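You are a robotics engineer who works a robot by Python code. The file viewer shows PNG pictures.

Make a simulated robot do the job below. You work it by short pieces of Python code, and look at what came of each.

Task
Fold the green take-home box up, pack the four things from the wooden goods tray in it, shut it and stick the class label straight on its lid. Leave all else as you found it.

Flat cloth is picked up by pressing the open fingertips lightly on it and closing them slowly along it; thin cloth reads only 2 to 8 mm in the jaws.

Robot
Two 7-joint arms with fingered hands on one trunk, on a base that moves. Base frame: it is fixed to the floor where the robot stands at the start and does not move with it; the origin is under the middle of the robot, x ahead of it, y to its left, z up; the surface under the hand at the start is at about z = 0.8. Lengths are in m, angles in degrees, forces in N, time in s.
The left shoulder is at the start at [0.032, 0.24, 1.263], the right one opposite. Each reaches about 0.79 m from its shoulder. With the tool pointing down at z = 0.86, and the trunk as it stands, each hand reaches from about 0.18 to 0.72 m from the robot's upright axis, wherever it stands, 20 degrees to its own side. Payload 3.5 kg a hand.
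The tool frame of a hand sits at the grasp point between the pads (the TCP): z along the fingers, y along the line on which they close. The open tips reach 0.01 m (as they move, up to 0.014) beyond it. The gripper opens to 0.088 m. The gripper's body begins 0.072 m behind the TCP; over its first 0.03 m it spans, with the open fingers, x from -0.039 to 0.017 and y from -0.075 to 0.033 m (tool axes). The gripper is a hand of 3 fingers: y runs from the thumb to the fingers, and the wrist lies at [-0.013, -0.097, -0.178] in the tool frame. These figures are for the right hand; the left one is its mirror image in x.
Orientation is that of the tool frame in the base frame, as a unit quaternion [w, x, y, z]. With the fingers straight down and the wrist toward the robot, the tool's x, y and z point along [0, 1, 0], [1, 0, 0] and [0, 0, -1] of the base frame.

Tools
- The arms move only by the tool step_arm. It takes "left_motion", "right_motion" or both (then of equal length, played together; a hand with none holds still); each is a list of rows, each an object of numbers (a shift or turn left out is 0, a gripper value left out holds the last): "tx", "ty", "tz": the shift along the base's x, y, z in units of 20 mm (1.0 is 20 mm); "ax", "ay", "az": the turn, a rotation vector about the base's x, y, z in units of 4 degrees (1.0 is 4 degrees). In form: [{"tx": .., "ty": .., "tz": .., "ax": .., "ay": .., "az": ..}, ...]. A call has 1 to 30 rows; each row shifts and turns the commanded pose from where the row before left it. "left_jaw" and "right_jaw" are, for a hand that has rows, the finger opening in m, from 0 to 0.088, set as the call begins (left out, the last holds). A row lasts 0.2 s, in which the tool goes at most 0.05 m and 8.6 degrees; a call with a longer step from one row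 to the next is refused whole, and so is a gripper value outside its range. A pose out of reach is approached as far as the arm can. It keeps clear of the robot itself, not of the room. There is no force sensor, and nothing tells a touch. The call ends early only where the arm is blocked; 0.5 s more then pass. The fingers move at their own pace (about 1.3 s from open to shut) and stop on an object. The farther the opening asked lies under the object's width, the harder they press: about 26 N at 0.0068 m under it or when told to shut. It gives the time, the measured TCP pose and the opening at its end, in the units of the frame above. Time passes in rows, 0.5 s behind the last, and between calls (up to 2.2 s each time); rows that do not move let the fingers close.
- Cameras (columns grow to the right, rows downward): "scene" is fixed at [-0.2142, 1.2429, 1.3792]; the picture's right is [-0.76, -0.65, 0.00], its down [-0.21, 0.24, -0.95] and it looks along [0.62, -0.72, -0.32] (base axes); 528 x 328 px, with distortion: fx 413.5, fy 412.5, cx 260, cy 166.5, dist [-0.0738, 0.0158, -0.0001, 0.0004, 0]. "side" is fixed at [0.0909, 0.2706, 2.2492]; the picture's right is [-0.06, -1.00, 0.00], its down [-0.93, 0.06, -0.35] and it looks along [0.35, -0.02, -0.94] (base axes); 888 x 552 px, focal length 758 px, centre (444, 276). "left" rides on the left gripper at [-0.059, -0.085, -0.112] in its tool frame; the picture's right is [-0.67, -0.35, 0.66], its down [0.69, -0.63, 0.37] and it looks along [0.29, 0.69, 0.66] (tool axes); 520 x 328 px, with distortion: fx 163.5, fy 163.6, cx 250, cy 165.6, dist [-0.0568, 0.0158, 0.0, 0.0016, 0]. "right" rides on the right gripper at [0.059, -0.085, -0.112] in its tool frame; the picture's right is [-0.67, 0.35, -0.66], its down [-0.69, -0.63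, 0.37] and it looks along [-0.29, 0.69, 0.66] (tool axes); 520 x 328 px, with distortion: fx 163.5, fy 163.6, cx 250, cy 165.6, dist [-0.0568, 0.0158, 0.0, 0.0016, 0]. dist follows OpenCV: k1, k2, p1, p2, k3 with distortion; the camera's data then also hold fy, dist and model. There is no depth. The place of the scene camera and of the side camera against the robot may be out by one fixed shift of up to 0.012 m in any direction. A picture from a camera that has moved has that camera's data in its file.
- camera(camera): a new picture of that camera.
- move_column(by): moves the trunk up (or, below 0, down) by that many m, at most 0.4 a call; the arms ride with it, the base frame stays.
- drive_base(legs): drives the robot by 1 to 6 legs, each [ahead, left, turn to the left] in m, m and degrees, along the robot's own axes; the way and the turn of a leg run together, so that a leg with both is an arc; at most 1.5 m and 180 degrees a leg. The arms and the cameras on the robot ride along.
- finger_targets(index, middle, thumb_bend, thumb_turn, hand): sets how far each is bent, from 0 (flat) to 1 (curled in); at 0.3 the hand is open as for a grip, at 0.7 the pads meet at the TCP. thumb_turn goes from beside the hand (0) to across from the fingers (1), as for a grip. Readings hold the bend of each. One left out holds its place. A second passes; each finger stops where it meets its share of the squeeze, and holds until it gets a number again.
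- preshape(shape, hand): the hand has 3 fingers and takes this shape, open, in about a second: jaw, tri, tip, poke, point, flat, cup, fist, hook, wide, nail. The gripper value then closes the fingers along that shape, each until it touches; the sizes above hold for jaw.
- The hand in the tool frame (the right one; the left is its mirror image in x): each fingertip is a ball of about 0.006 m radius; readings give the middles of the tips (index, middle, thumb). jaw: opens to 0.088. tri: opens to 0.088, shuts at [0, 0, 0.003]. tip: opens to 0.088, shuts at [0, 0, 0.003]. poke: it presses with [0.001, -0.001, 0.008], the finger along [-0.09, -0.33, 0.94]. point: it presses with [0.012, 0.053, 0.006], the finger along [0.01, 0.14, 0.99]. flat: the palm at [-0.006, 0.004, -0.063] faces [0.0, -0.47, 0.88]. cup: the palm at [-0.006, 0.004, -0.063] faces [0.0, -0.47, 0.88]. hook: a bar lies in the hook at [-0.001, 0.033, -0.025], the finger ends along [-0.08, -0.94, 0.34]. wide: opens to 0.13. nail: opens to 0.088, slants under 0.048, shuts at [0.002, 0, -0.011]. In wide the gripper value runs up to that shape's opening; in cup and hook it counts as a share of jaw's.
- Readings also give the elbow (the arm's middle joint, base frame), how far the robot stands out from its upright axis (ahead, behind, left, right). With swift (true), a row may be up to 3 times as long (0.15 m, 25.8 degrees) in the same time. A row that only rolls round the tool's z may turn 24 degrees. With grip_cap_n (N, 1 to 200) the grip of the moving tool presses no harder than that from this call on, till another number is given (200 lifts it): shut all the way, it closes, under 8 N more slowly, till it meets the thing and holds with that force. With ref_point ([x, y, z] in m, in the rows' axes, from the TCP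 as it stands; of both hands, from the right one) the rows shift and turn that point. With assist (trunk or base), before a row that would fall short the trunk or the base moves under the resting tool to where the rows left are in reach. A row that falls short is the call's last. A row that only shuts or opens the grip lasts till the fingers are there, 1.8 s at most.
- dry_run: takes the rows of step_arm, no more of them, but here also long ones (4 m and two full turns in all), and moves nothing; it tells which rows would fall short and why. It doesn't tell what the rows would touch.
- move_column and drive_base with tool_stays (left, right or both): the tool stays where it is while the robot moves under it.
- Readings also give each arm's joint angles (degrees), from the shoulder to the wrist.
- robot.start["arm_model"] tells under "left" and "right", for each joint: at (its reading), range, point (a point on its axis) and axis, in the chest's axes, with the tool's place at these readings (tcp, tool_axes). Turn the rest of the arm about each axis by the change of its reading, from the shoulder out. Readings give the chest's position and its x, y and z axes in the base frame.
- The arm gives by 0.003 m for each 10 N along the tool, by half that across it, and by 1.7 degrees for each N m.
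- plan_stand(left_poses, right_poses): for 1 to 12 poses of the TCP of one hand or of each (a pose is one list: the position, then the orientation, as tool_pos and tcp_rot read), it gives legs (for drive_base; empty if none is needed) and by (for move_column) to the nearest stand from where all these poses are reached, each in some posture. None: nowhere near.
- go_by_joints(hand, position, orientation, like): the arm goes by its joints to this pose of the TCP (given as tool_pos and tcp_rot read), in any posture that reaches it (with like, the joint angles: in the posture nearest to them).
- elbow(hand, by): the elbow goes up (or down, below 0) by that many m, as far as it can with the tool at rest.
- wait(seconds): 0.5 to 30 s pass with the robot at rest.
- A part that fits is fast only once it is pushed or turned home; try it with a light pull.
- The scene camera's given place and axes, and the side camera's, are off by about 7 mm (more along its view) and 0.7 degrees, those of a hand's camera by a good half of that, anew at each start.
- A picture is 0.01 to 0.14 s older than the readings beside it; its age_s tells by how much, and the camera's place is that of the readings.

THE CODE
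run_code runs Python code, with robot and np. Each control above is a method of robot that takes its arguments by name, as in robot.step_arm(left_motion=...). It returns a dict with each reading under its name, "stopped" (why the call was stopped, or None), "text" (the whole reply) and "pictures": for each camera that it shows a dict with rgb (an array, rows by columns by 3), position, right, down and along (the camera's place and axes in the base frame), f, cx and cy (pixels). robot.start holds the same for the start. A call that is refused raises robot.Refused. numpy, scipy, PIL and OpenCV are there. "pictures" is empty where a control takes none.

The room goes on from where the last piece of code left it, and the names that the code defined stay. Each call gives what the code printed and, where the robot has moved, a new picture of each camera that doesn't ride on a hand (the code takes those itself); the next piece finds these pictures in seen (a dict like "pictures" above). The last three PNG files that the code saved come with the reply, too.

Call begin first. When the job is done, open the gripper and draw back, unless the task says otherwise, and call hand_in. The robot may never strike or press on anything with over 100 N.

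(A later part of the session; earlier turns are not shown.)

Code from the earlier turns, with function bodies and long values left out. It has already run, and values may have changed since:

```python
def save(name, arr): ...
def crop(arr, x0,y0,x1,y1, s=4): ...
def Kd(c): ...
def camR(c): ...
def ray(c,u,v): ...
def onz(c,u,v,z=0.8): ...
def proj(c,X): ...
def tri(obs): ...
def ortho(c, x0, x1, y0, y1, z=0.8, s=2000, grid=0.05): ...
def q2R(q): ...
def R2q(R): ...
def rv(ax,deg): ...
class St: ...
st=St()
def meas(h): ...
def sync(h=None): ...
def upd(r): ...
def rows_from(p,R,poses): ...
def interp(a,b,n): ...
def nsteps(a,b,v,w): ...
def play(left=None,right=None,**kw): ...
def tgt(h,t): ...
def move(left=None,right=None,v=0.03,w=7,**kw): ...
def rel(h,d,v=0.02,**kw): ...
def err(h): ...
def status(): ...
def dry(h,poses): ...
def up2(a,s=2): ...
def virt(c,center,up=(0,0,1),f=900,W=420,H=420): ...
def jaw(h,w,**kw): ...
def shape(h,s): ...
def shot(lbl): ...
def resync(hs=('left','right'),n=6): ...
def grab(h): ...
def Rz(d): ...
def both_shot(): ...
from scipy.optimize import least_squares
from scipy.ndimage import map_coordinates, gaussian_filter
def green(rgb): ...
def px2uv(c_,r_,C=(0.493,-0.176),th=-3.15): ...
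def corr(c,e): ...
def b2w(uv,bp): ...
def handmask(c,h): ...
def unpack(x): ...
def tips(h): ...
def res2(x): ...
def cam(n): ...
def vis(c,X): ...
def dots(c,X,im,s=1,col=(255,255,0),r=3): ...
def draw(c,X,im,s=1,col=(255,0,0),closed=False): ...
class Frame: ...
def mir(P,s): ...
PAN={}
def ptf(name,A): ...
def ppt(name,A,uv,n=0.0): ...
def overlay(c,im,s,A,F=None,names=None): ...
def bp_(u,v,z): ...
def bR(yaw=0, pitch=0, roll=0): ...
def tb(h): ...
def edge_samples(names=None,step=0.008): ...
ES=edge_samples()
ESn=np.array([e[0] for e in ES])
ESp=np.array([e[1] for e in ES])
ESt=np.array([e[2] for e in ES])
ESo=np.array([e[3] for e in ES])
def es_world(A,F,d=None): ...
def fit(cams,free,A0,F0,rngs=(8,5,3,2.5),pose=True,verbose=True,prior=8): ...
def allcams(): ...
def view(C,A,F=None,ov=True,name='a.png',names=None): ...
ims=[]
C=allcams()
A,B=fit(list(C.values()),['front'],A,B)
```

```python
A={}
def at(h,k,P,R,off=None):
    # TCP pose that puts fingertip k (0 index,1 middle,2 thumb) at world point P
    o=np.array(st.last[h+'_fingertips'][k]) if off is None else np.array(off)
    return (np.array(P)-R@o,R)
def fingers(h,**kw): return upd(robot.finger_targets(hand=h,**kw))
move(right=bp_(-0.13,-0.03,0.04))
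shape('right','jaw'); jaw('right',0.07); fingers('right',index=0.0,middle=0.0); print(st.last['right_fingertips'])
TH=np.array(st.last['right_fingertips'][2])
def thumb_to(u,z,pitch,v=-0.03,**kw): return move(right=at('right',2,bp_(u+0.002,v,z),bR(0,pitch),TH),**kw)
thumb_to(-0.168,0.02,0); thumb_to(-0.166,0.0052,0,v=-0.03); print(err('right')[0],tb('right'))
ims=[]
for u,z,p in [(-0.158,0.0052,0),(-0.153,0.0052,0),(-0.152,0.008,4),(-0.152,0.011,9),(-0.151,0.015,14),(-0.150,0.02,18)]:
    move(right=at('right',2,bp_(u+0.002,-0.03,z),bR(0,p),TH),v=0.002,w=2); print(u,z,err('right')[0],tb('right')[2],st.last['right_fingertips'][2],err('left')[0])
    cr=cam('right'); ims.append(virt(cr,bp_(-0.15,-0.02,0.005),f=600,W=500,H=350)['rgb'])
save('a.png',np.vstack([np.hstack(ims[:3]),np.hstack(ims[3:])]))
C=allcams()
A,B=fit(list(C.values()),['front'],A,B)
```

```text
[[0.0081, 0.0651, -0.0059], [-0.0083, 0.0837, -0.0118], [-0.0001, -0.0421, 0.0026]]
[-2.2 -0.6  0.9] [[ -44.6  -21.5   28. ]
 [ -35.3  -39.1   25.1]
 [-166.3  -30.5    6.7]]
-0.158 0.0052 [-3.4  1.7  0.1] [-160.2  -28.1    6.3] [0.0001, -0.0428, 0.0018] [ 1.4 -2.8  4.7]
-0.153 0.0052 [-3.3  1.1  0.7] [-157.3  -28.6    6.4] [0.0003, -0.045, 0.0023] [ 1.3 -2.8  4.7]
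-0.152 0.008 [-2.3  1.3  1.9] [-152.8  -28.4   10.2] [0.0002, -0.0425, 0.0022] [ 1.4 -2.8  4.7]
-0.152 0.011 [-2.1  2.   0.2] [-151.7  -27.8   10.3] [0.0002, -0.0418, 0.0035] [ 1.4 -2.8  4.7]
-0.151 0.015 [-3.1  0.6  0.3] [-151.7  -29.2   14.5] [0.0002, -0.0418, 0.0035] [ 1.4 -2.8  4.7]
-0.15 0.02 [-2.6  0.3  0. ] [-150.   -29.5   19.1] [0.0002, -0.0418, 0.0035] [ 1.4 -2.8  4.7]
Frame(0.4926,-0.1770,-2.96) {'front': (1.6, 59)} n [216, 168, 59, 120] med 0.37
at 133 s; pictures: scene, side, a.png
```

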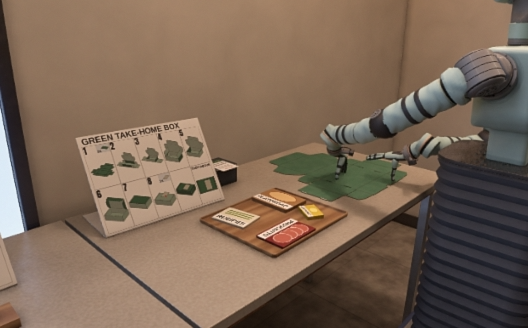

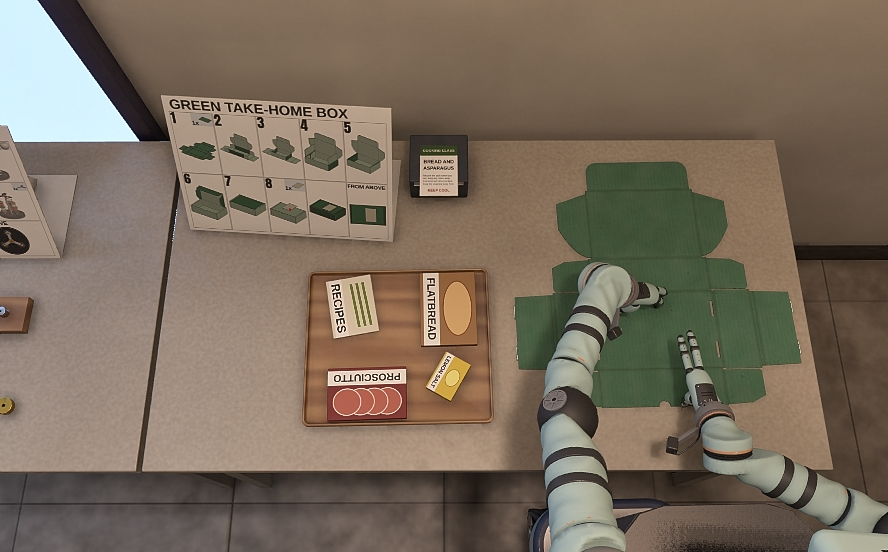

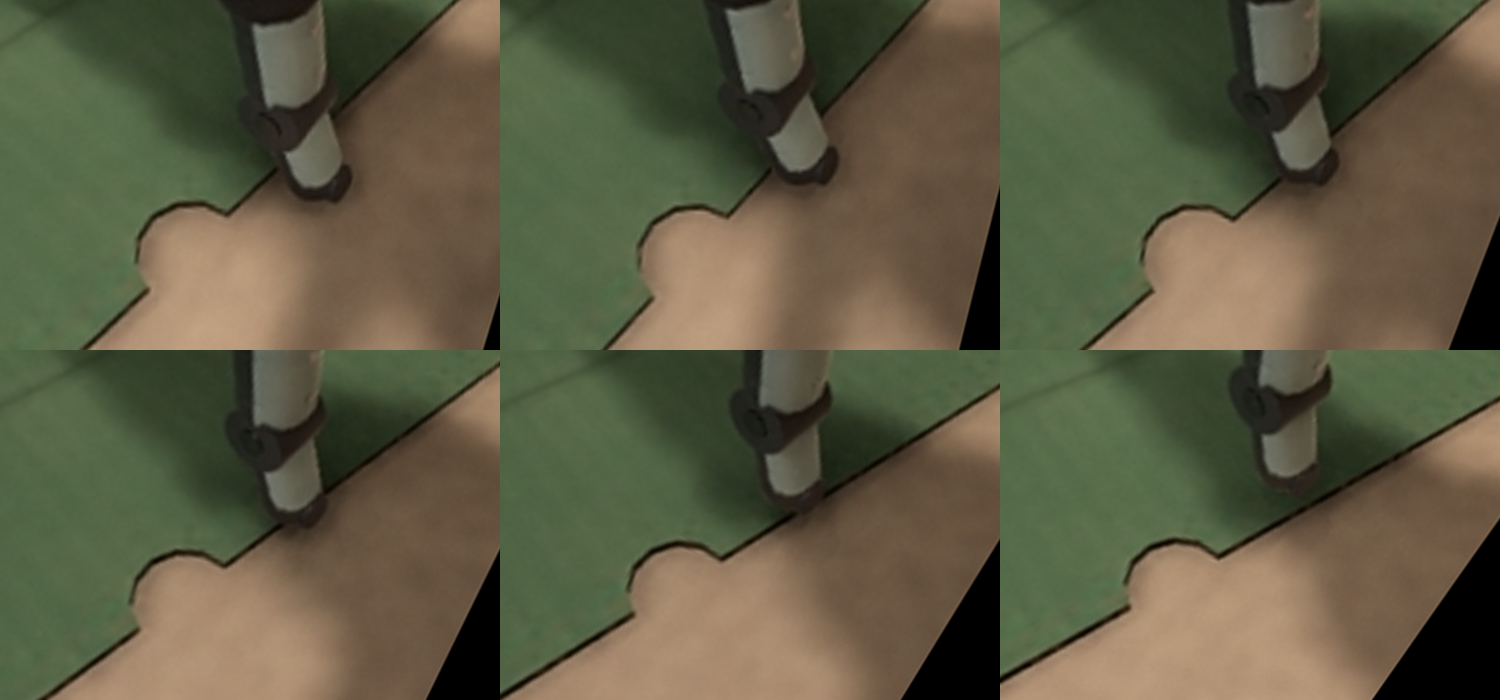

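```python
A={}
move(right=(bp_(-0.14,-0.03,0.05),bR(0)))
shape('right','nail'); jaw('right',0.045); fingers('right',index=0.0,middle=0.0); print(st.last['right_fingertips'])
TH=np.array([0,-0.0292,-0.011])
move(right=at('right',2,bp_(-0.166,-0.03,0.02),bR(0,0),TH))
move(right=at('right',2,bp_(-0.164,-0.03,0.0035),bR(0,0),TH),v=0.004); print(err('right')[0],tb('right'))
ims=[]
for u,z,p in [(-0.156,0.0035,0),(-0.150,0.004,4),(-0.150,0.007,12),(-0.150,0.011,20),(-0.149,0.015,26),(-0.148,0.022,28)]:
    move(right=at('right',2,bp_(u+0.002,-0.03,z),bR(0,p),TH),v=0.002,w=2); print(u,z,err('right')[0],tb('right')[2],st.last['right_fingertips'][2],err('left')[0])
    cr=cam('right'); ims.append(virt(cr,bp_(-0.15,-0.02,0.005),f=600,W=500,H=350)['rgb'])
save('a.png',np.vstack([np.hstack(ims[:3]),np.hstack(ims[3:])]))
C=allcams()
A,B=fit(list(C.values()),['front'],A,B,rngs=(14,10,6,3))
```

```text
[[0.0084, 0.0603, -0.0098], [-0.0097, 0.0177, -0.0097], [-0.0002, -0.0287, -0.0116]]
[-3.9  1.   3.5] [[ -58.4  -18.8   17.5]
 [ -54.8  -39.3    7.7]
 [-167.5  -29.4    7.5]]
-0.156 0.0035 [-4.8  1.   3.2] [-159.6  -28.5    7.3] [0.0008, -0.03, -0.0114] [ 1.  -2.1  6. ]
-0.15 0.004 [-6.   1.7  2.5] [-155.6  -27.9    6.5] [0.0007, -0.0308, -0.0109] [ 0.6 -2.   6.1]
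-0.15 0.007 [-4.4  0.8  0.2] [-154.   -28.8    7. ] [0.0007, -0.0308, -0.0109] [ 1.2 -2.1  6. ]
-0.15 0.011 [-3.7  0.7 -0.4] [-153.2  -29.    10.1] [0.0007, -0.0308, -0.0109] [ 0.7 -3.3  5. ]
-0.149 0.015 [-4.1  1.2 -0.6] [-152.6  -28.5   13.7] [0.0007, -0.0308, -0.0109] [ 0.7 -3.4  5. ]
-0.148 0.022 [-1.8  1.  -1.6] [-147.9  -28.8   20.3] [0.0004, -0.0293, -0.0109] [ 1.2 -3.5  5. ]
Frame(0.4973,-0.1780,-1.80) {'front': (0.8, 59)} n [219, 169, 65, 140] med 0.41
at 148 s; pictures: scene, side, a.png
```

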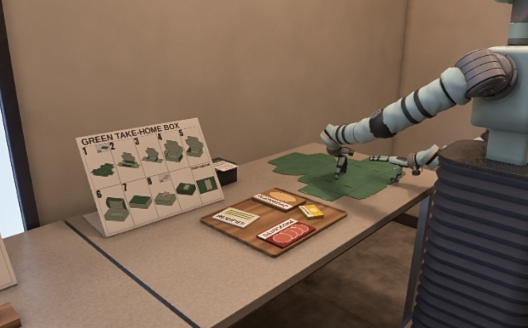

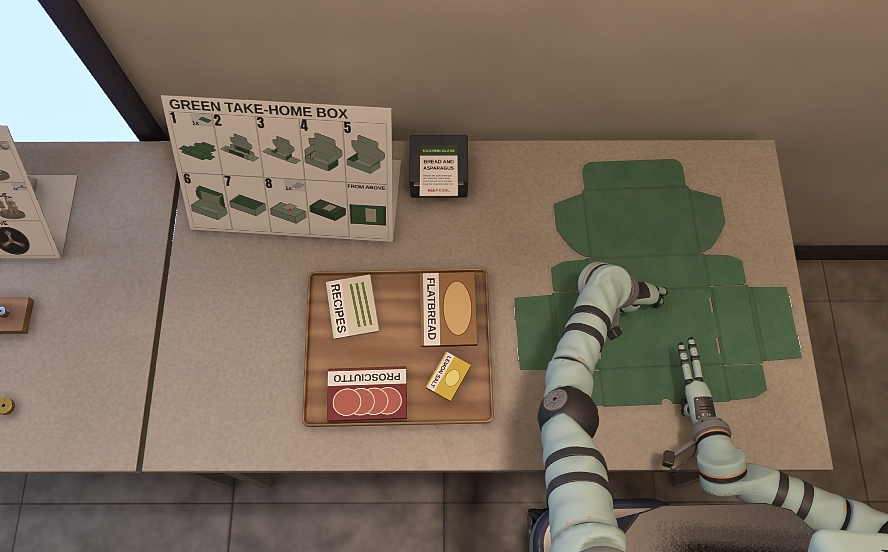

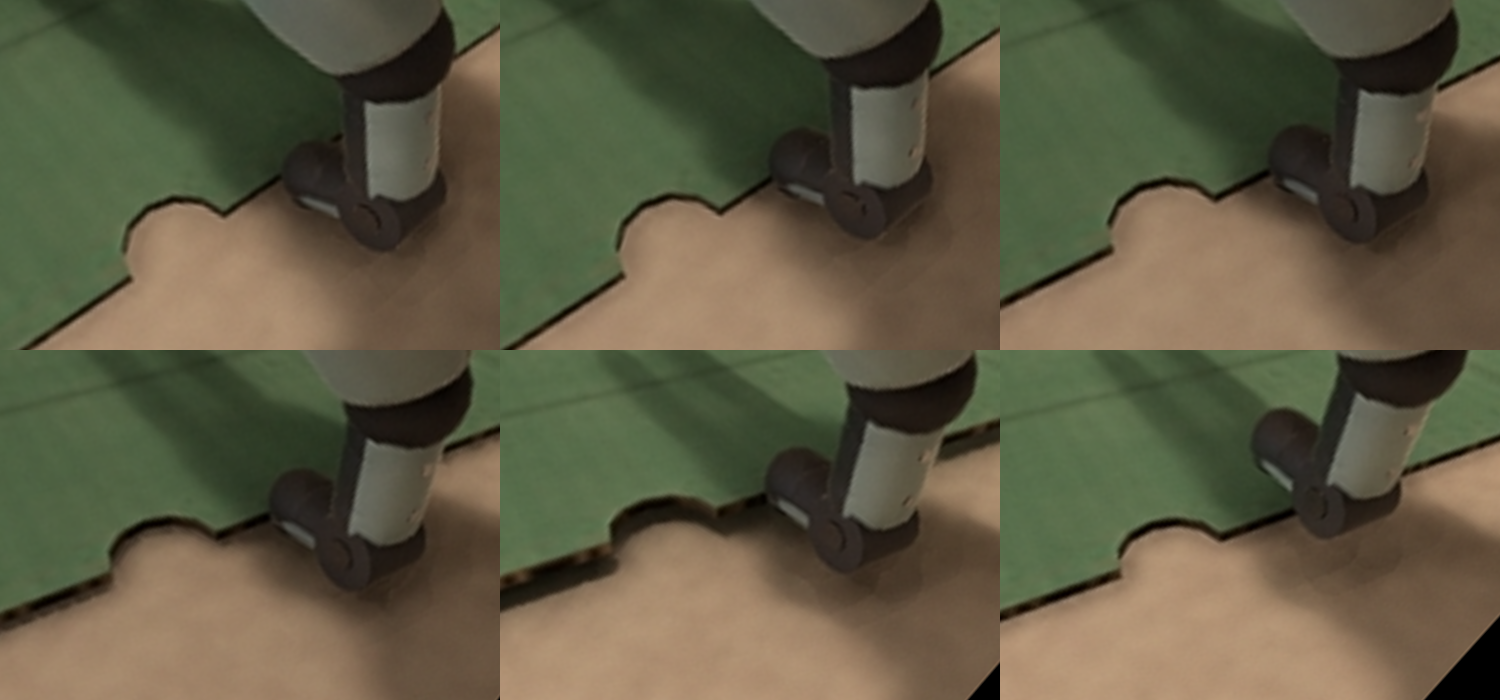

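```python
A={}
sd=C['side']
e1=onz(sd,300,471.3);e2=onz(sd,832,469); e3=onz(sd,775,141); e4=onz(sd,480,142); print(e1,e2,e3,e4,np.degrees(np.arctan2(e1[0]-e2[0],e1[1]-e2[1])))
move(right=(bp_(-0.10,-0.22,0.12),bR(10)))
rel('left',[0,0,0.025]); move(left=(bp_(0.04,0.0,0.03),bR(-60)))
move(left=bp_(0.04,0.0,0.010),v=0.004); print(err('left'))
p0,R0=st.cmd['left']
move(left=(p0+np.array([-0.07,0.003,0]),rv('z',-1)@R0),v=0.01); print(err('left'))
B=Frame(B.x-0.07,B.y+0.003,B.th-1)
C=allcams(); A,B=fit([C['side'],C['scene']],[],A,B,rngs=(12,8,5,3)); A,B=fit(list(C.values()),[],A,B)
```

```text
[0.2705 0.5249 0.8   ] [ 0.2026 -0.457   0.8   ] [ 0.896  -0.5096  0.8   ] [0.9412 0.1301 0.8   ] 3.9546238829380673
(array([ 0.6, -3.3,  2.3]), array([-0.8, -0.2, -0.1]))
(array([ 0.7, -2.2,  2.6]), array([-0.7, -0.5,  0.5]))
Frame(0.4260,-0.1753,-3.11) {} n [55, 97] med 0.77
Frame(0.4245,-0.1751,-1.91) {} n [51, 71, 39, 27] med 0.65
at 156 s; pictures: scene, side
```

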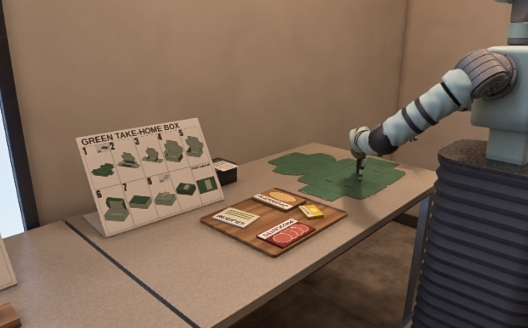

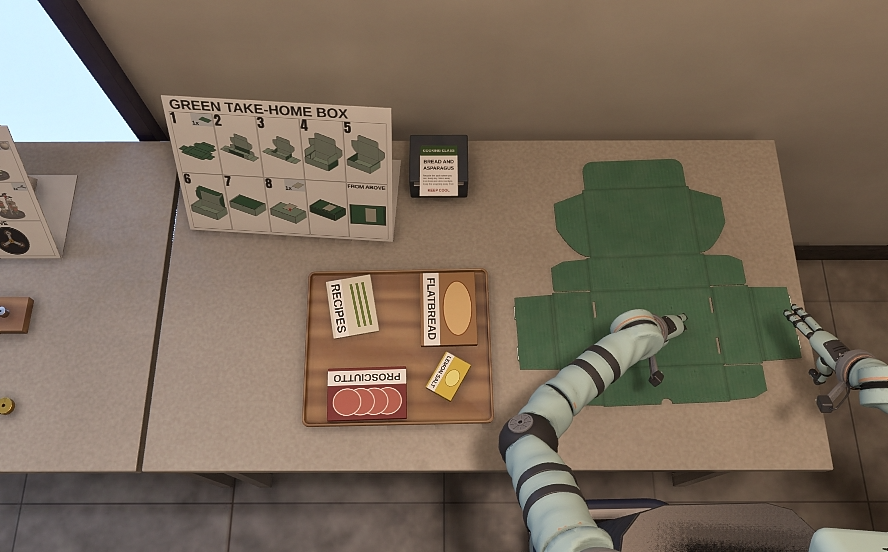

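```python
B=Frame(0.4973,-0.1780,-1.80)
rel('left',[0,0,0.04]); shape('left','flat'); print(st.last['left_fingertips'])
R=bR(-20,-12)
move(left=at('left',1,bp_(0.08,0.0,0.035),R)); print(tb('left'))
move(left=at('left',1,bp_(0.08,0.0,0.002),R),v=0.005); print(tb('left'),err('left'),st.last['left_fingertips'])
p0,R0=st.cmd['left']
move(left=p0+np.array([-0.04,0.002,0]),v=0.008); print(tb('left'),err('left'))
C=allcams()
for dx in (0,-0.04): a_,b_=fit([C['side'],C['scene']],[],A,Frame(B.x+dx,B.y,B.th),rngs=(8,5,3))
```

```text
[[-0.0093, 0.08, -0.0197], [0.0086, 0.0842, -0.0123], [-0.0421, 0.042, -0.0376]]
[[ 73.1 -18.   45.4]
 [ 85.2  -2.5  38.8]
 [ 37.5 -31.   70.1]]
[[ 67.7 -16.9  10.8]
 [ 83.2  -0.8   5.8]
 [ 31.8 -29.8  35.2]] (array([-0.4, -2. ,  1.4]), array([-0.2, -0.6,  0.3])) [[-0.01, 0.0812, -0.0209], [0.0104, 0.0911, -0.0178], [-0.0342, 0.0475, -0.039]]
[[ 29.4 -16.5  10.8]
 [ 42.9  -1.5   6.2]
 [ -6.6 -29.5  35. ]] (array([ 1.3, -2.5,  1. ]), array([-0.1, -0.9,  0.4]))
Frame(0.4973,-0.1778,-1.80) {} n [224, 191] med 0.42
Frame(0.4974,-0.1778,-1.80) {} n [222, 191] med 0.42
at 163 s; pictures: scene, side
```

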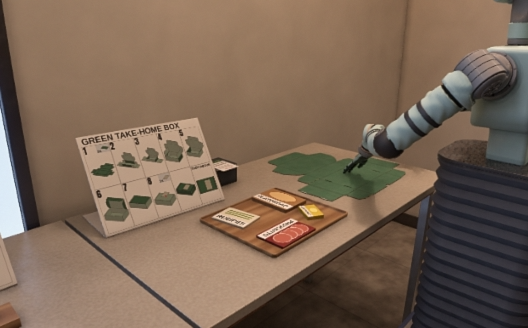

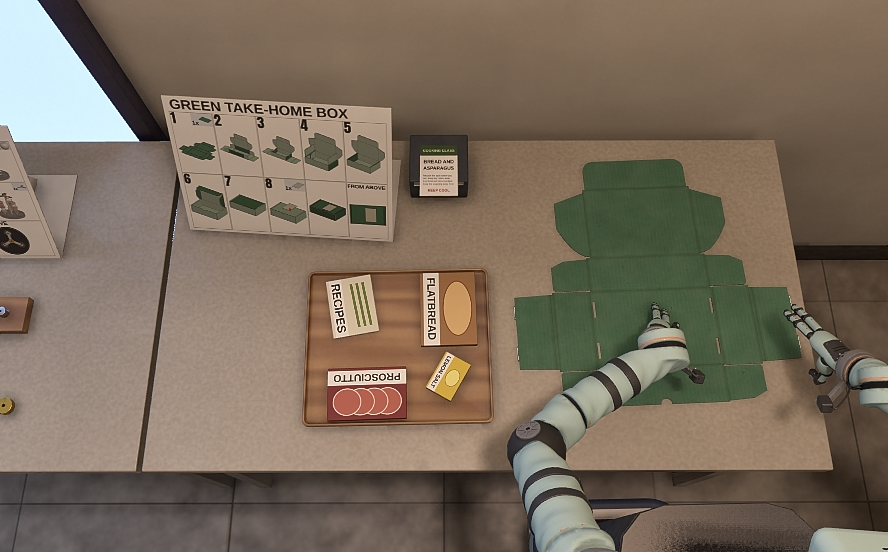

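```python
B=Frame(0.4973,-0.1778,-1.80)
rel('left',[0,0,0.05])
move(left=(bp_(0.06,0.24,0.08),bR(0,-15)),right=(bp_(0.06,-0.24,0.08),bR(0,-15)))
for h in('left','right'): shape(h,'nail')
play(left=[st.cmd['left']],right=[st.cmd['right']],left_jaw=0.045,right_jaw=0.045)
print(st.last['left_fingertips'],st.last['right_fingertips'])
IX={'left':np.array([-0.001,0.028,-0.011]),'right':np.array([0.001,0.028,-0.011])}
SG={'left':1,'right':-1}
def both(fn,**kw): return move(left=fn('left',1),right=fn('right',-1),**kw)
both(lambda h,s: at(h,0,bp_(0.095,s*0.24,0.02),bR(0,-15),IX[h]))
both(lambda h,s: at(h,0,bp_(0.095,s*0.24,0.005),bR(0,-15),IX[h]),v=0.004)
print(tb('left'),tb('right'),err('left'),err('right'))
both(lambda h,s: at(h,0,bp_(0.06,s*0.24,0.005),bR(0,-15),IX[h]),v=0.004)
print(tb('left'),tb('right'),err('left'),err('right'))
C=allcams()
a_,b_=fit([C['side'],C['scene']],[],A,Frame(B.x-0.02,B.y,B.th),rngs=(12,8,5,3))
```

```text
[[0.0009, 0.0281, -0.0092], [0.0074, -0.0032, -0.0405], [-0.0001, -0.0291, -0.0107]] [[0.0004, 0.0279, -0.0101], [-0.0076, -0.0027, -0.0405], [0.0005, -0.0296, -0.0103]]
[[ 96.  240.5   5.8]
 [ 73.3 248.3  42.6]
 [ 40.6 240.6  20.5]] [[  91.2 -239.5    4.4]
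 [  69.5 -247.4   41.7]
 [  35.7 -239.3   19.4]] (array([ 0.9, -0.3,  1.1]), array([-0.2, -0. ,  0. ])) (array([-3.4,  1.2,  0.2]), array([-0.2, -0.1,  0. ]))
[[ 60.9 238.7   5.3]
 [ 38.  246.6  42. ]
 [  5.5 238.9  19.8]] [[  56.8 -240.2    6.8]
 [  34.4 -247.    43.4]
 [   0.7 -239.    20.9]] (array([ 0.7, -2.1,  0.5]), array([-0.4, -0.4,  0.1])) (array([-3.3,  1.5,  1.9]), array([-0.2, -0.4,  0. ]))
Frame(0.4784,-0.1769,-2.20) {} n [202, 173] med 0.36
at 176 s; pictures: scene, side
```

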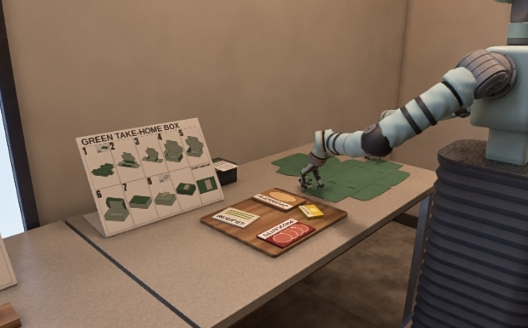

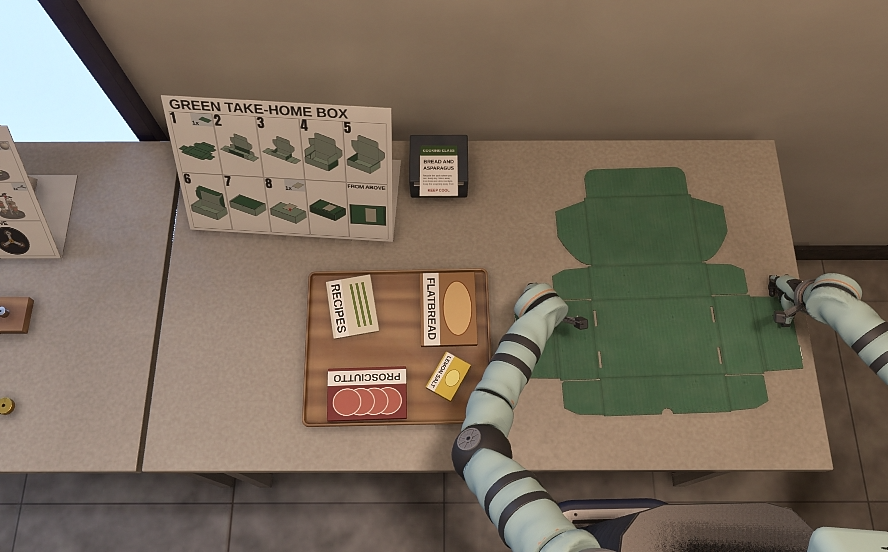

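```python
B=b_
both(lambda h,s: st.cmd[h][0]+np.array([0.008,0,0]),v=0.004)
both(lambda h,s: st.cmd[h][0]+np.array([0,0,0.03]))
r=upd(robot.drive_base(legs=[[-0.11,-0.005,-1.0]])); print(r['robot x, y, heading']); sync(); resync()
both(lambda h,s: at(h,0,bp_(0.092,s*0.24,0.04),bR(0,-15),IX[h]))
both(lambda h,s: at(h,0,bp_(0.092,s*0.24,0.005),bR(0,-15),IX[h]),v=0.006)
print(tb('left')[0],tb('right')[0],err('left'),err('right'))
B2=Frame(0.346,-0.170,-4.0)
Bs=B; B=B2
both(lambda h,s: at(h,0,bp_(0.081,s*0.24,0.005),bR(0,-15),IX[h]),v=0.006)
print(tb('left')[0],tb('right')[0],err('left'),err('right'))
both(lambda h,s: st.cmd[h][0]+np.array([0.008,0,0]),v=0.004)
both(lambda h,s: st.cmd[h][0]+np.array([0,0,0.06]))
C=allcams()
A,B=fit([C['side'],C['scene']],[],A,B,rngs=(12,8,5,3)); status()
```

```text
[-0.1227, -0.1461, -4.2]
resync left [ 0.6 -0.5 -0.1]
resync right [ 0.7  0.9 -0.1]
[ 64.5 239.   31.3] [  49.2 -244.3   27.6] (array([-28.4,  -0.9,  27.8]), array([0.2, 0.1, 0. ])) (array([-42.9,  -2.3,  23.5]), array([-0.2, -0.3, -0.1]))
[188.2 242.2  31.1] [ 180.6 -240.9   29.1] (array([106.2,  -7.1,  27.7]), array([0.3, 0.2, 1.8])) (array([99.2, -8.4, 24.9]), array([-0.2, -0.5,  1.8]))
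Frame(0.3409,-0.1716,-2.39) {} n [31, 55] med 0.67
left [0.5206 0.0599 0.8902] err [98.8 -6.9 28.6] [0.3 0.2 1.8] open 0.0447 q [58.6, 29.6, -42.4, 43.7, 69.5, -74.0, 41.7] elb [0.1977, 0.1518, 1.1388]
right [ 0.4873 -0.423   0.8856] err [99.1 -9.  24. ] [-0.3 -0.5  1.7] open 0.045 q [57.6, 27.4, -39.9, 45.0, 66.7, -74.4, 39.9] elb [0.1511, -0.482, 1.1319]
at 192 s; pictures: scene, side
```

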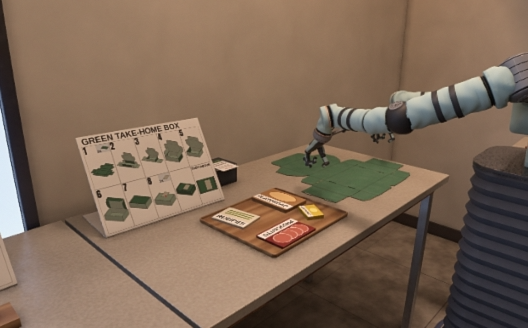

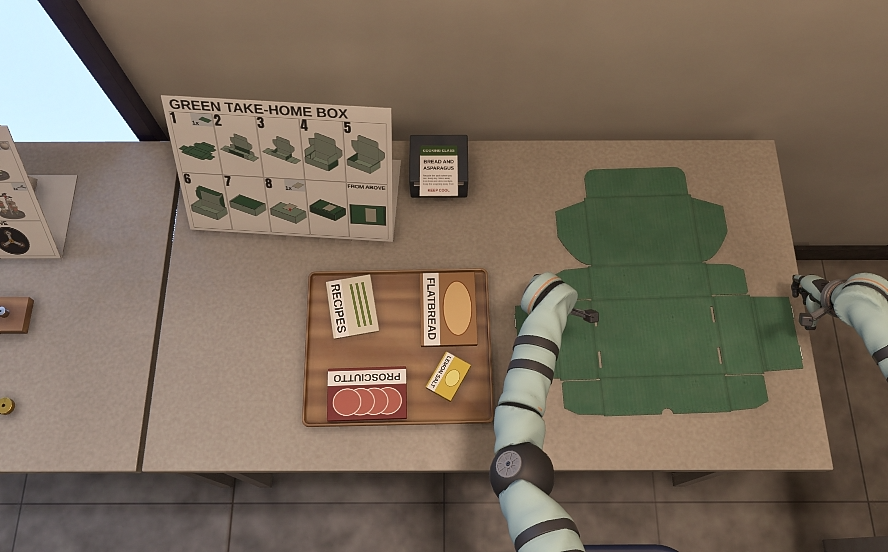

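```python
B=Bs; sync()
class Short(Exception): pass
def play(left=None,right=None,tol=0.015,**kw):
    seqs={k:v for k,v in (('left',left),('right',right)) if v is not None}
    n=max(len(v) for v in seqs.values())
    for k in seqs: seqs[k]=list(seqs[k])+[seqs[k][-1]]*(n-len(seqs[k]))
    for i in range(0,n,30):
        args=dict(kw) if i==0 else {a:b for a,b in kw.items() if a in('assist','swift')}
        for k,v in seqs.items(): args[k+'_motion']=rows_from(*st.cmd[k],v[i:i+30])
        r=upd(robot.step_arm(**args))
        for k,v in seqs.items(): st.cmd[k]=(np.array(v[i:i+30][-1][0]),v[i:i+30][-1][1])
        extra=[l for l in r['text'].split('\n') if not any(l.startswith(a) for a in('time','left_','right_','trunk travel','robot x','stands out','chest','left joints allow','right joints allow'))]
        bad=r.get('stopped') or any(np.linalg.norm(err(k)[0])>tol*1000 or np.linalg.norm(err(k)[1])>5 for k in seqs) or any('short' in l for l in extra)
        if extra: print('NOTE:',extra)
        if bad:
            print({k:err(k) for k in seqs})
            for k in seqs: sync(k)
            raise Short()
    return r
r=upd(robot.move_column(by=-0.10)); print(r['text']); sync()
```

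```text
time: 193.8
left_tool_pos: [0.5222, 0.0608, 0.8027]
left_tcp_rot: [-0.083, 0.716, 0.689, -0.082]
left_opening: 0.0435
left_shape: nail
left_bend: [0.61, 0.93, 0.38, 1.0]
left_fingertips: [[-0.0007, 0.0261, -0.0136], [0.0074, -0.0023, -0.0399], [-0.0001, -0.0291, -0.0107]]
left_joint angles: [52.9, 29.0, -22.6, 59.9, 58.7, -87.4, 45.9]
left_elbow: [0.1981, 0.1652, 0.993]
right_tool_pos: [0.4878, -0.4207, 0.801]
right_tcp_rot: [-0.082, 0.718, 0.687, -0.076]
right_opening: 0.0431
right_shape: nail
right_bend: [0.63, 0.93, 0.38, 1.0]
right_fingertips: [[0.0012, 0.025, -0.0125], [-0.0076, -0.0027, -0.0405], [0.0005, -0.0296, -0.0103]]
right_joint angles: [52.7, 26.4, -21.5, 60.6, 56.9, -87.7, 43.7]
right_elbow: [0.154, -0.4864, 0.984]
trunk travel left (down, up): [-0.234, 0.221]
robot x, y, heading: [-0.1223, -0.1461, -4.2]
stands out: [0.695, 0.259, 0.407, 0.395]
chest position: [-0.1159, -0.1473, 1.1567]
chest axes: [[0.9895, -0.0679, -0.1277], [0.0684, 0.9977, 0.0001], [0.1274, -0.0089, 0.9918]]
at 194 s; pictures: scene, side
```

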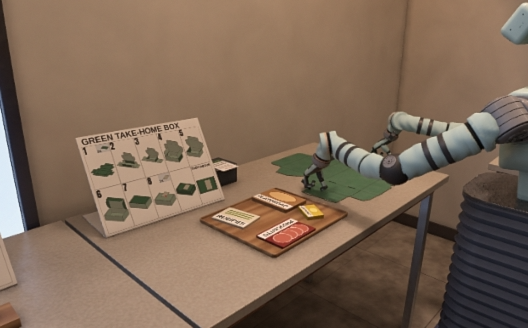

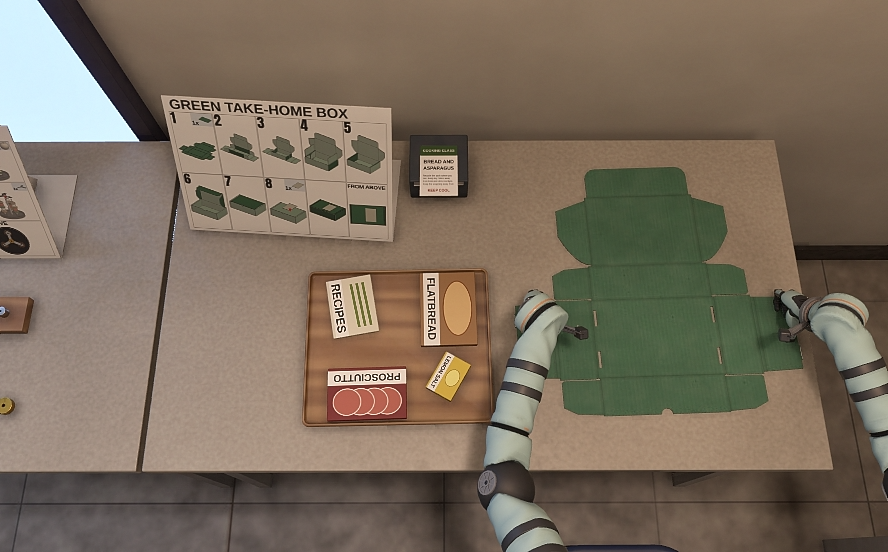

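```python
both(lambda h,s: st.cmd[h][0]+np.array([0,0,0.05]),tol=0.03); print(err('left'),err('right')); sync(); resync()
both(lambda h,s: at(h,0,bp_(0.092,s*0.24,0.04),bR(0,-12),IX[h]))
both(lambda h,s: at(h,0,bp_(0.092,s*0.24,0.007),bR(0,-12),IX[h]),v=0.006)
print(tb('left')[0],tb('right')[0],err('left'),err('right')); status()
```

```text
(array([ -1.1,   0.1, -12.4]), array([ 0.3,  1.6, -0.1])) (array([  0.2,  -1.4, -14.3]), array([-0.4,  2. ,  0.3]))
resync left [-0.2 -0.2 -0.1]
resync right [-0.9 -0.  -0.4]
[ 93.5 238.7   7.3] [  94.  -241.4    6.7] (array([ 1.6, -0.8,  1.2]), array([ 0.2, -0.1, -0.3])) (array([ 0.9, -0.6,  0.2]), array([ 0.1, -0.1, -0.3]))
left [0.5516 0.0607 0.8033] err [ 1.6 -0.8  1.2] [ 0.2 -0.1 -0.3] open 0.0443 q [57.1, 27.6, -22.8, 52.0, 56.5, -81.9, 41.1] elb [0.2099, 0.1492, 1.0042]
right [ 0.5324 -0.4208  0.8023] err [ 0.9 -0.6  0.2] [ 0.1 -0.1 -0.3] open 0.0452 q [61.6, 23.2, -22.0, 43.8, 54.6, -78.6, 35.6] elb [0.1841, -0.4642, 1.0184]
at 203 s; pictures: scene, side
```

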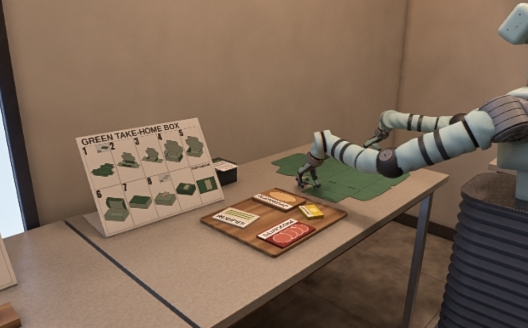

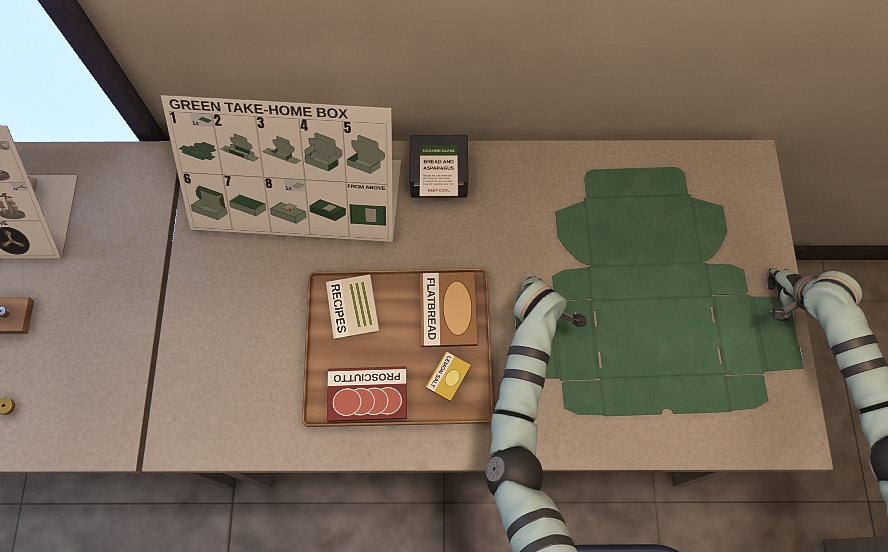

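```python
both(lambda h,s: at(h,0,bp_(0.092,s*0.24,0.0045),bR(0,-12),IX[h]),v=0.006)
B=Frame(0.346,-0.170,-4.0)
both(lambda h,s: at(h,0,bp_(0.081,s*0.24,0.0045),bR(0,-12),IX[h]),v=0.006)
print(tb('left')[0],tb('right')[0],err('left'),err('right'))
both(lambda h,s: st.cmd[h][0]+np.array([0.008,0,0]),v=0.004)
both(lambda h,s: st.cmd[h][0]+np.array([0,0,0.06]))
C=allcams()
A,B=fit([C['side'],C['scene']],[],A,B,rngs=(12,8,5,3)); status()
```

```text
[ 82.1 240.    4.5] [  79.9 -242.3    7.4] (array([ 1.1, -1. ,  0.3]), array([-0.2, -0.4, -0.2])) (array([-0.6, -0.7,  2.8]), array([-0. , -0.2, -0.2]))
Frame(0.3482,-0.1694,-4.18) {} n [209, 108] med 0.42
left [0.4216 0.0656 0.8611] err [-0.4 -1.2  1.5] [-0.2 -0.2 -0.1] open 0.0445 q [37.7, 39.3, -18.8, 100.5, 71.7, -110.7, 67.5] elb [0.1367, 0.2375, 0.9664]
right [ 0.389  -0.4163  0.8608] err [ 0.6 -2.3  1.2] [-0.  -0.2 -0.2] open 0.0451 q [37.6, 33.7, -16.7, 101.1, 69.4, -116.0, 69.3] elb [0.0854, -0.542, 0.9489]
at 211 s; pictures: scene, side
```

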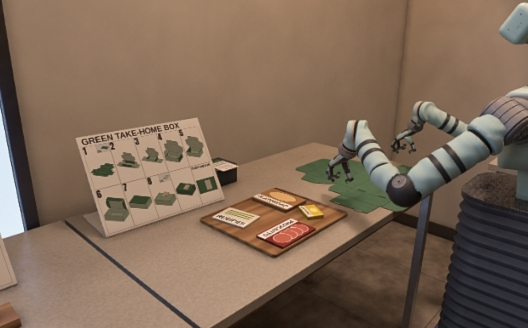

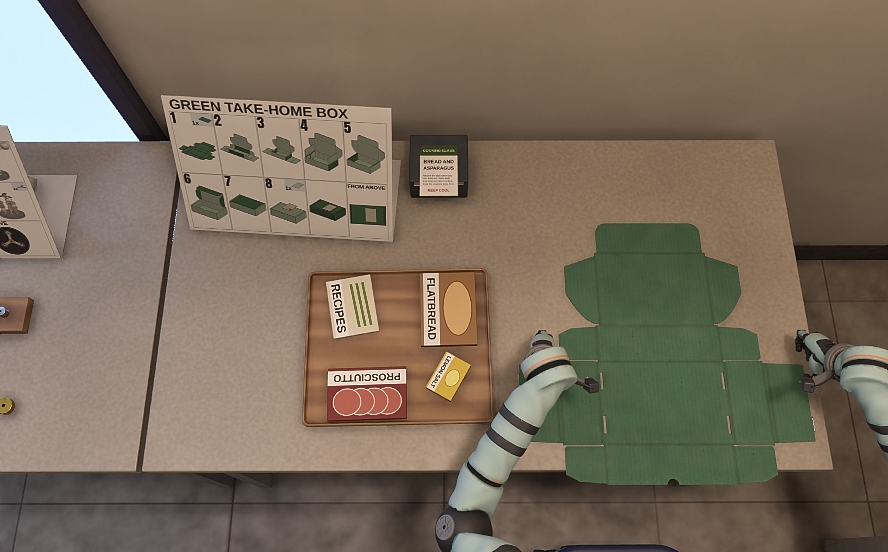

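```python
shape('left','jaw'); jaw('left',0.075)
fingers('right',index=0.0,middle=0.0); upd(robot.wait(seconds=0.8)); print(st.last['right_fingertips'])
move(left=(bp_(0.035,0.06,0.05),bR(-70)), right=at('right',2,bp_(-0.18,-0.05,0.05),bR(0,20),TH))
move(left=bp_(0.035,0.06,0.009),right=at('right',2,bp_(-0.175,-0.05,-0.009),bR(0,20),TH),v=0.008)
move(right=at('right',2,bp_(-0.141,-0.05,-0.009),bR(0,20),TH),v=0.008); status(); print(tb('right'))
def fpt(th,r=0.060,v=-0.05,n=-0.0075): return B.w(ppt('front',{'front':th},[-0.079-r,v],n)[0])
play(right=[at('right',2,fpt(t),bR(0,20-t/9),TH) for t in np.arange(3,91,4.35)])
C=allcams(); A,B=fit(list(C.values()),['front'],{'front':90},B); view(C,A); status()
```

```text
[[0.0099, 0.0765, -0.0169], [-0.009, 0.0538, -0.0057], [0.0005, -0.0296, -0.0103]]
left [ 0.3898 -0.1121  0.8118] err [ 2.3 -0.   2.8] [-0.8 -0.2  0.2] open 0.0748 q [40.6, 24.1, -26.8, 89.0, 83.0, -87.8, -7.4] elb [0.1469, 0.1573, 0.9345]
right [ 0.2357 -0.2132  0.7906] err [ 0.6 -1.9 -0.1] [ 0.1 -0.1 -0.3] open 0.0955 q [21.4, 23.1, -66.0, 122.7, 1.3, -108.8, 106.6] elb [-0.0035, -0.4837, 0.8782]
[[ -40.1  -42.6   38.4]
 [ -31.1  -61.4   36.1]
 [-140.4  -51.2   -9.9]]
Frame(0.3536,-0.1715,-2.29) {'front': (81.5, 44)} n [267, 95, 40, 77] med 0.48
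left [ 0.3898 -0.1126  0.8127] err [ 2.3 -0.5  3.7] [ 0.  -0.2  0. ] open 0.0768 q [41.1, 24.1, -27.1, 89.0, 82.9, -88.4, -6.7] elb [0.1481, 0.1571, 0.9348]
right [ 0.2887 -0.2167  0.856 ] err [-0.2 -1.5  0.3] [ 0.2 -0.2  0. ] open 0.0976 q [26.8, 13.8, -45.7, 124.1, 26.2, -121.1, 92.5] elb [0.0326, -0.4394, 0.8776]
at 226 s; pictures: scene, side, a.png
```

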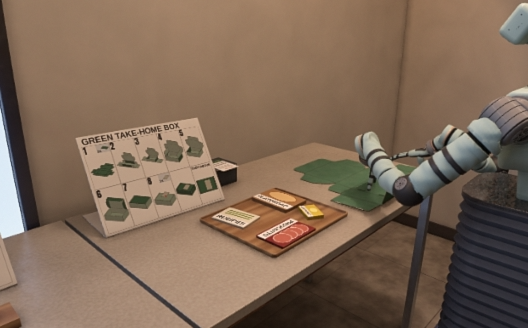

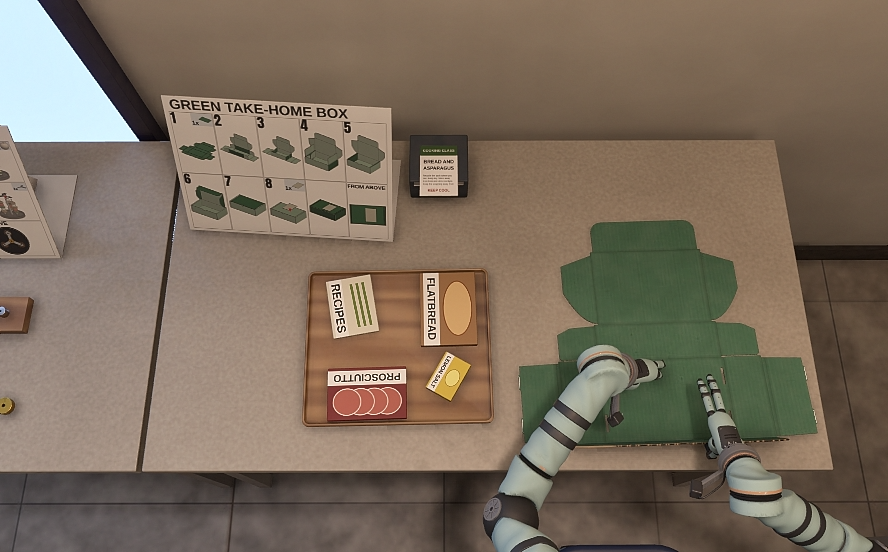

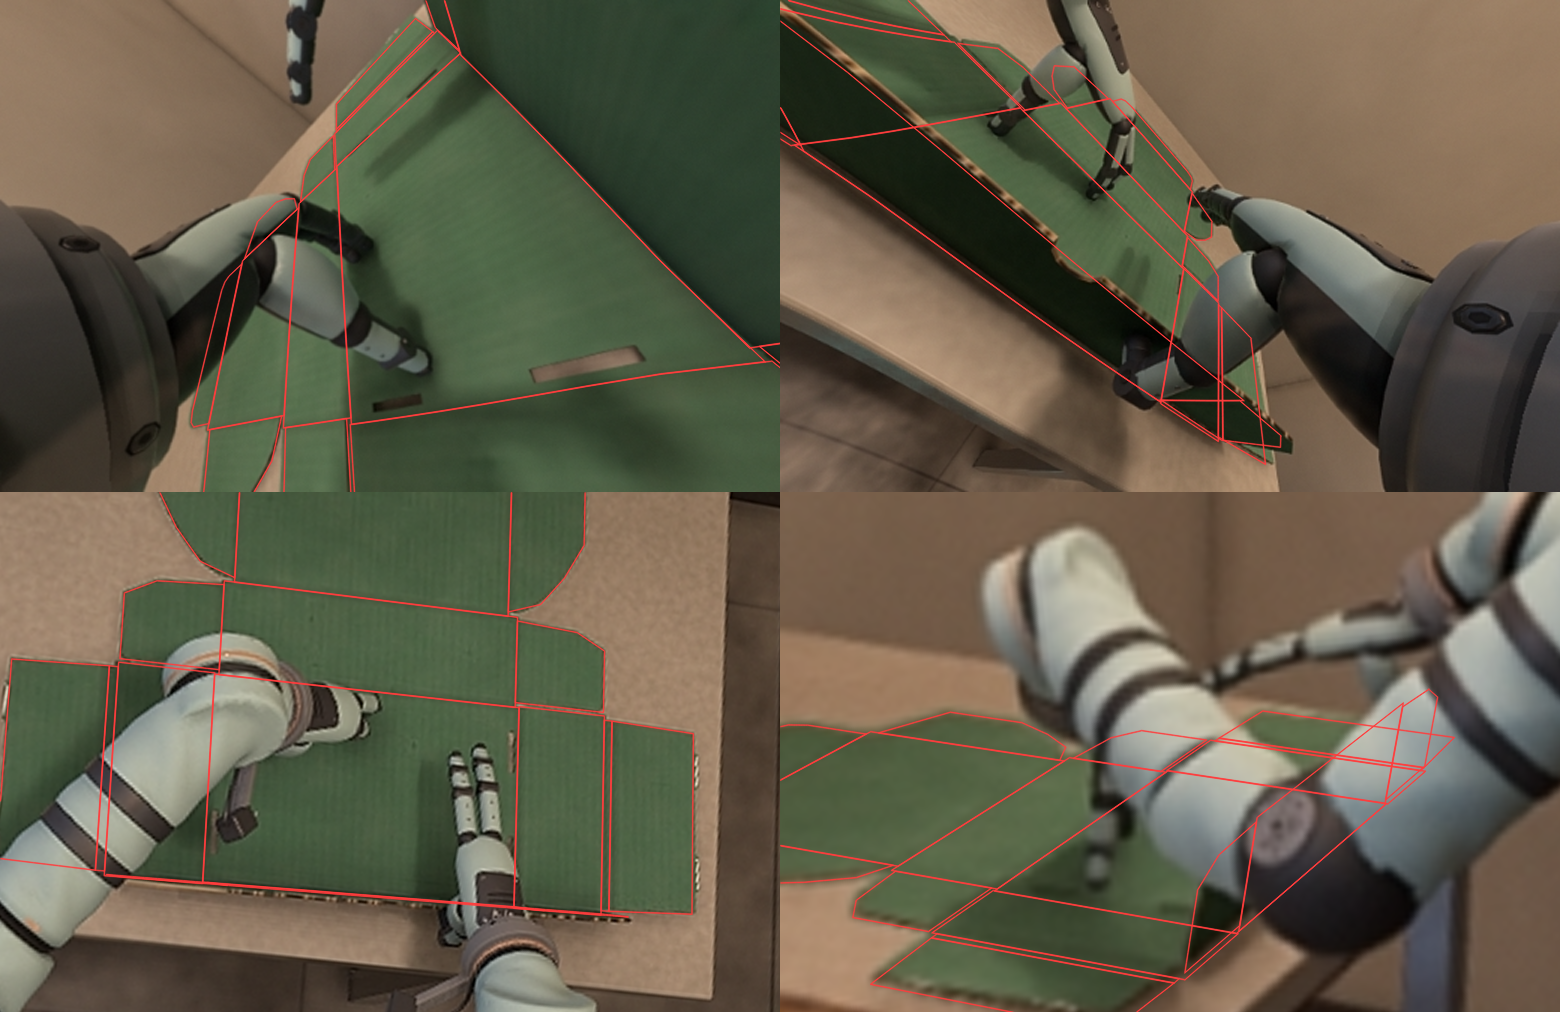

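```python
rel('left',[0,0,-0.003],v=0.003)
play(right=[at('right',2,fpt(t),bR(0,10),TH) for t in np.arange(84,126,4.1)])
C=allcams(); A,B=fit(list(C.values()),['front'],{'front':120},B,rngs=(12,8,5,3)); C120=C
play(right=[at('right',2,fpt(t),bR(0,10),TH) for t in np.arange(120,34,-5)])
upd(robot.wait(seconds=1))
C=allcams()
for a0 in (60,80,100): A_,B_=fit(list(C.values()),['front'],{'front':a0},B,rngs=(12,8,5,3))
view(C,A_)
```

```text
Frame(0.3562,-0.1735,-0.87) {'front': (120.5, 80)} n [252, 134, 153, 97] med 0.37
Frame(0.3568,-0.1732,-0.95) {'front': (52.6, 7)} n [226, 113, 60, 91] med 0.42
Frame(0.3567,-0.1731,-0.96) {'front': (81.5, 39)} n [279, 113, 63, 93] med 0.37
Frame(0.3567,-0.1731,-0.96) {'front': (81.5, 39)} n [279, 113, 63, 93] med 0.37
at 234 s; pictures: scene, side, a.png
```

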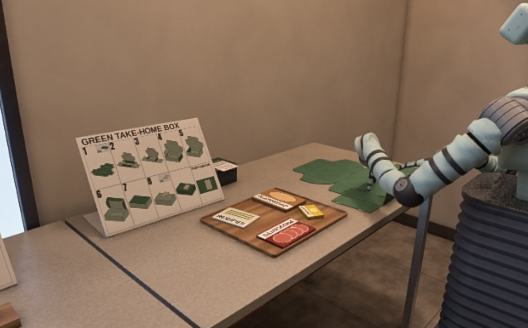

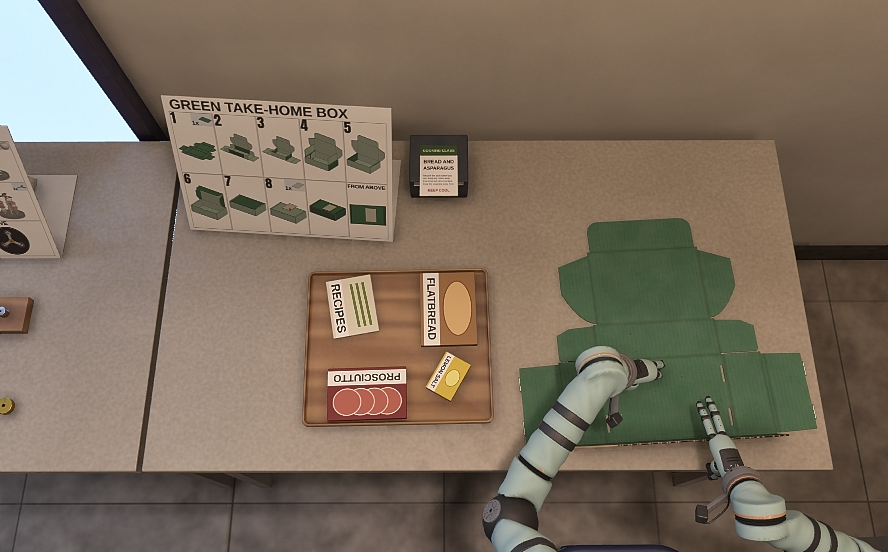

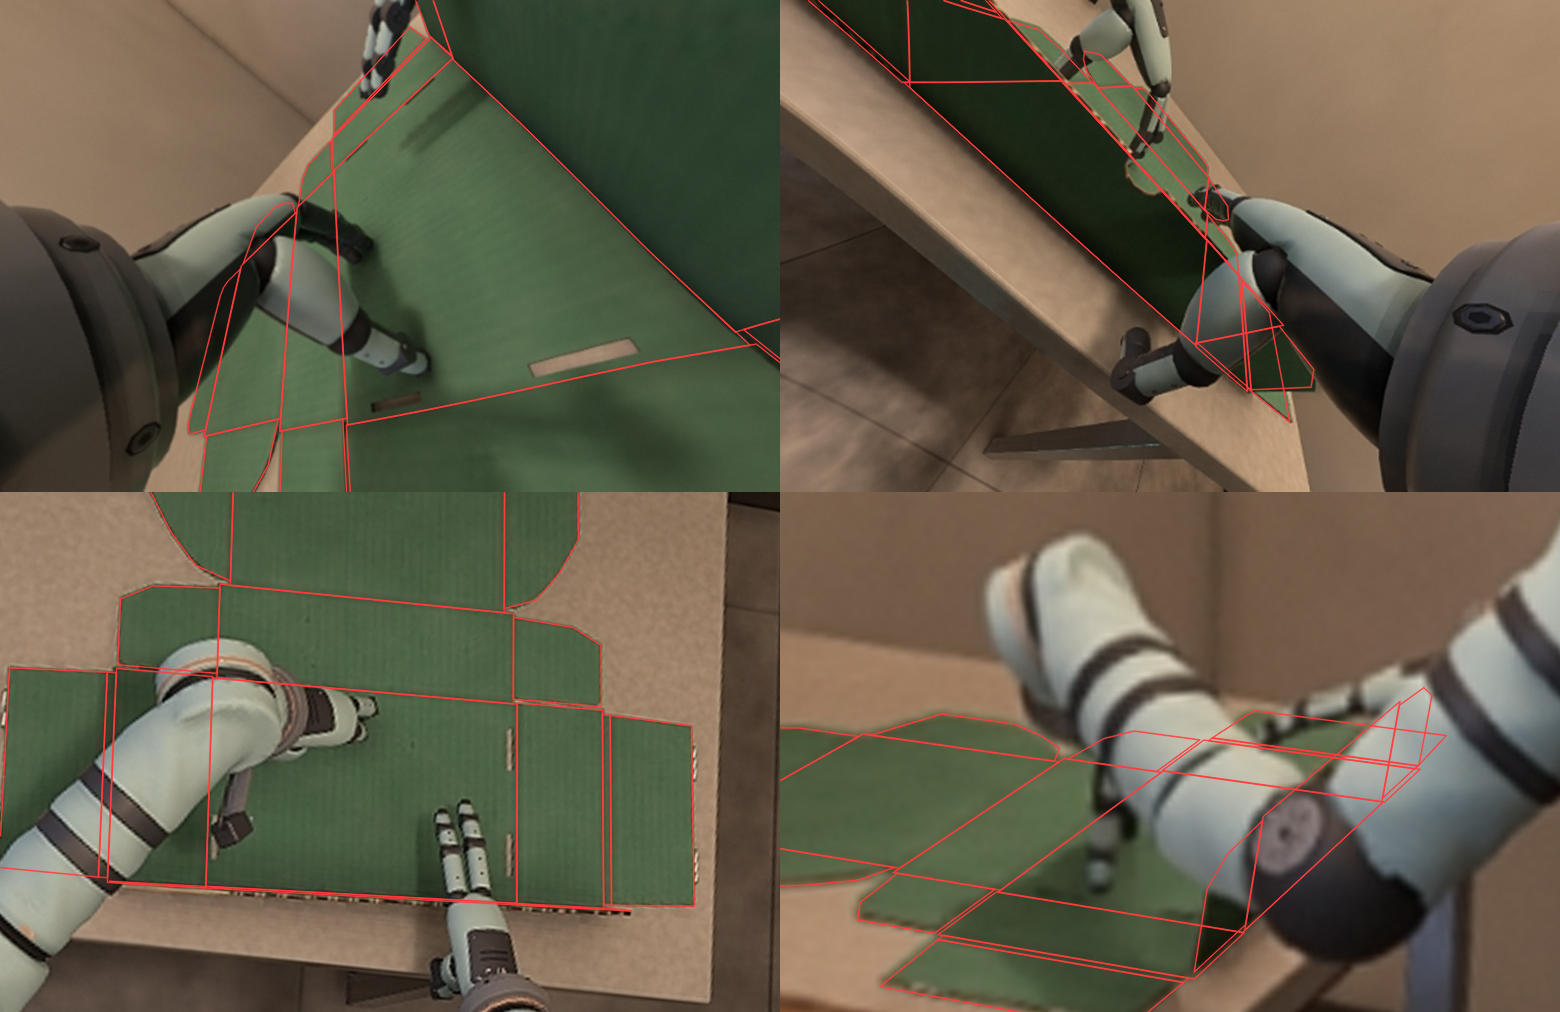

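```python
B=B_
rel('right',[-0.01,0,0.06]); upd(robot.wait(seconds=3))
C=allcams()
A,B=fit(list(C.values()),['front'],{'front':82},B,rngs=(12,8,5,3))
im=up2(C['right']['rgb'],3); save('a.png',im[:800,:1000])
```

```text
Frame(0.3567,-0.1729,-0.99) {'front': (81.6, 38)} n [281, 124, 74, 118] med 0.37
at 239 s; pictures: scene, side, a.png
```

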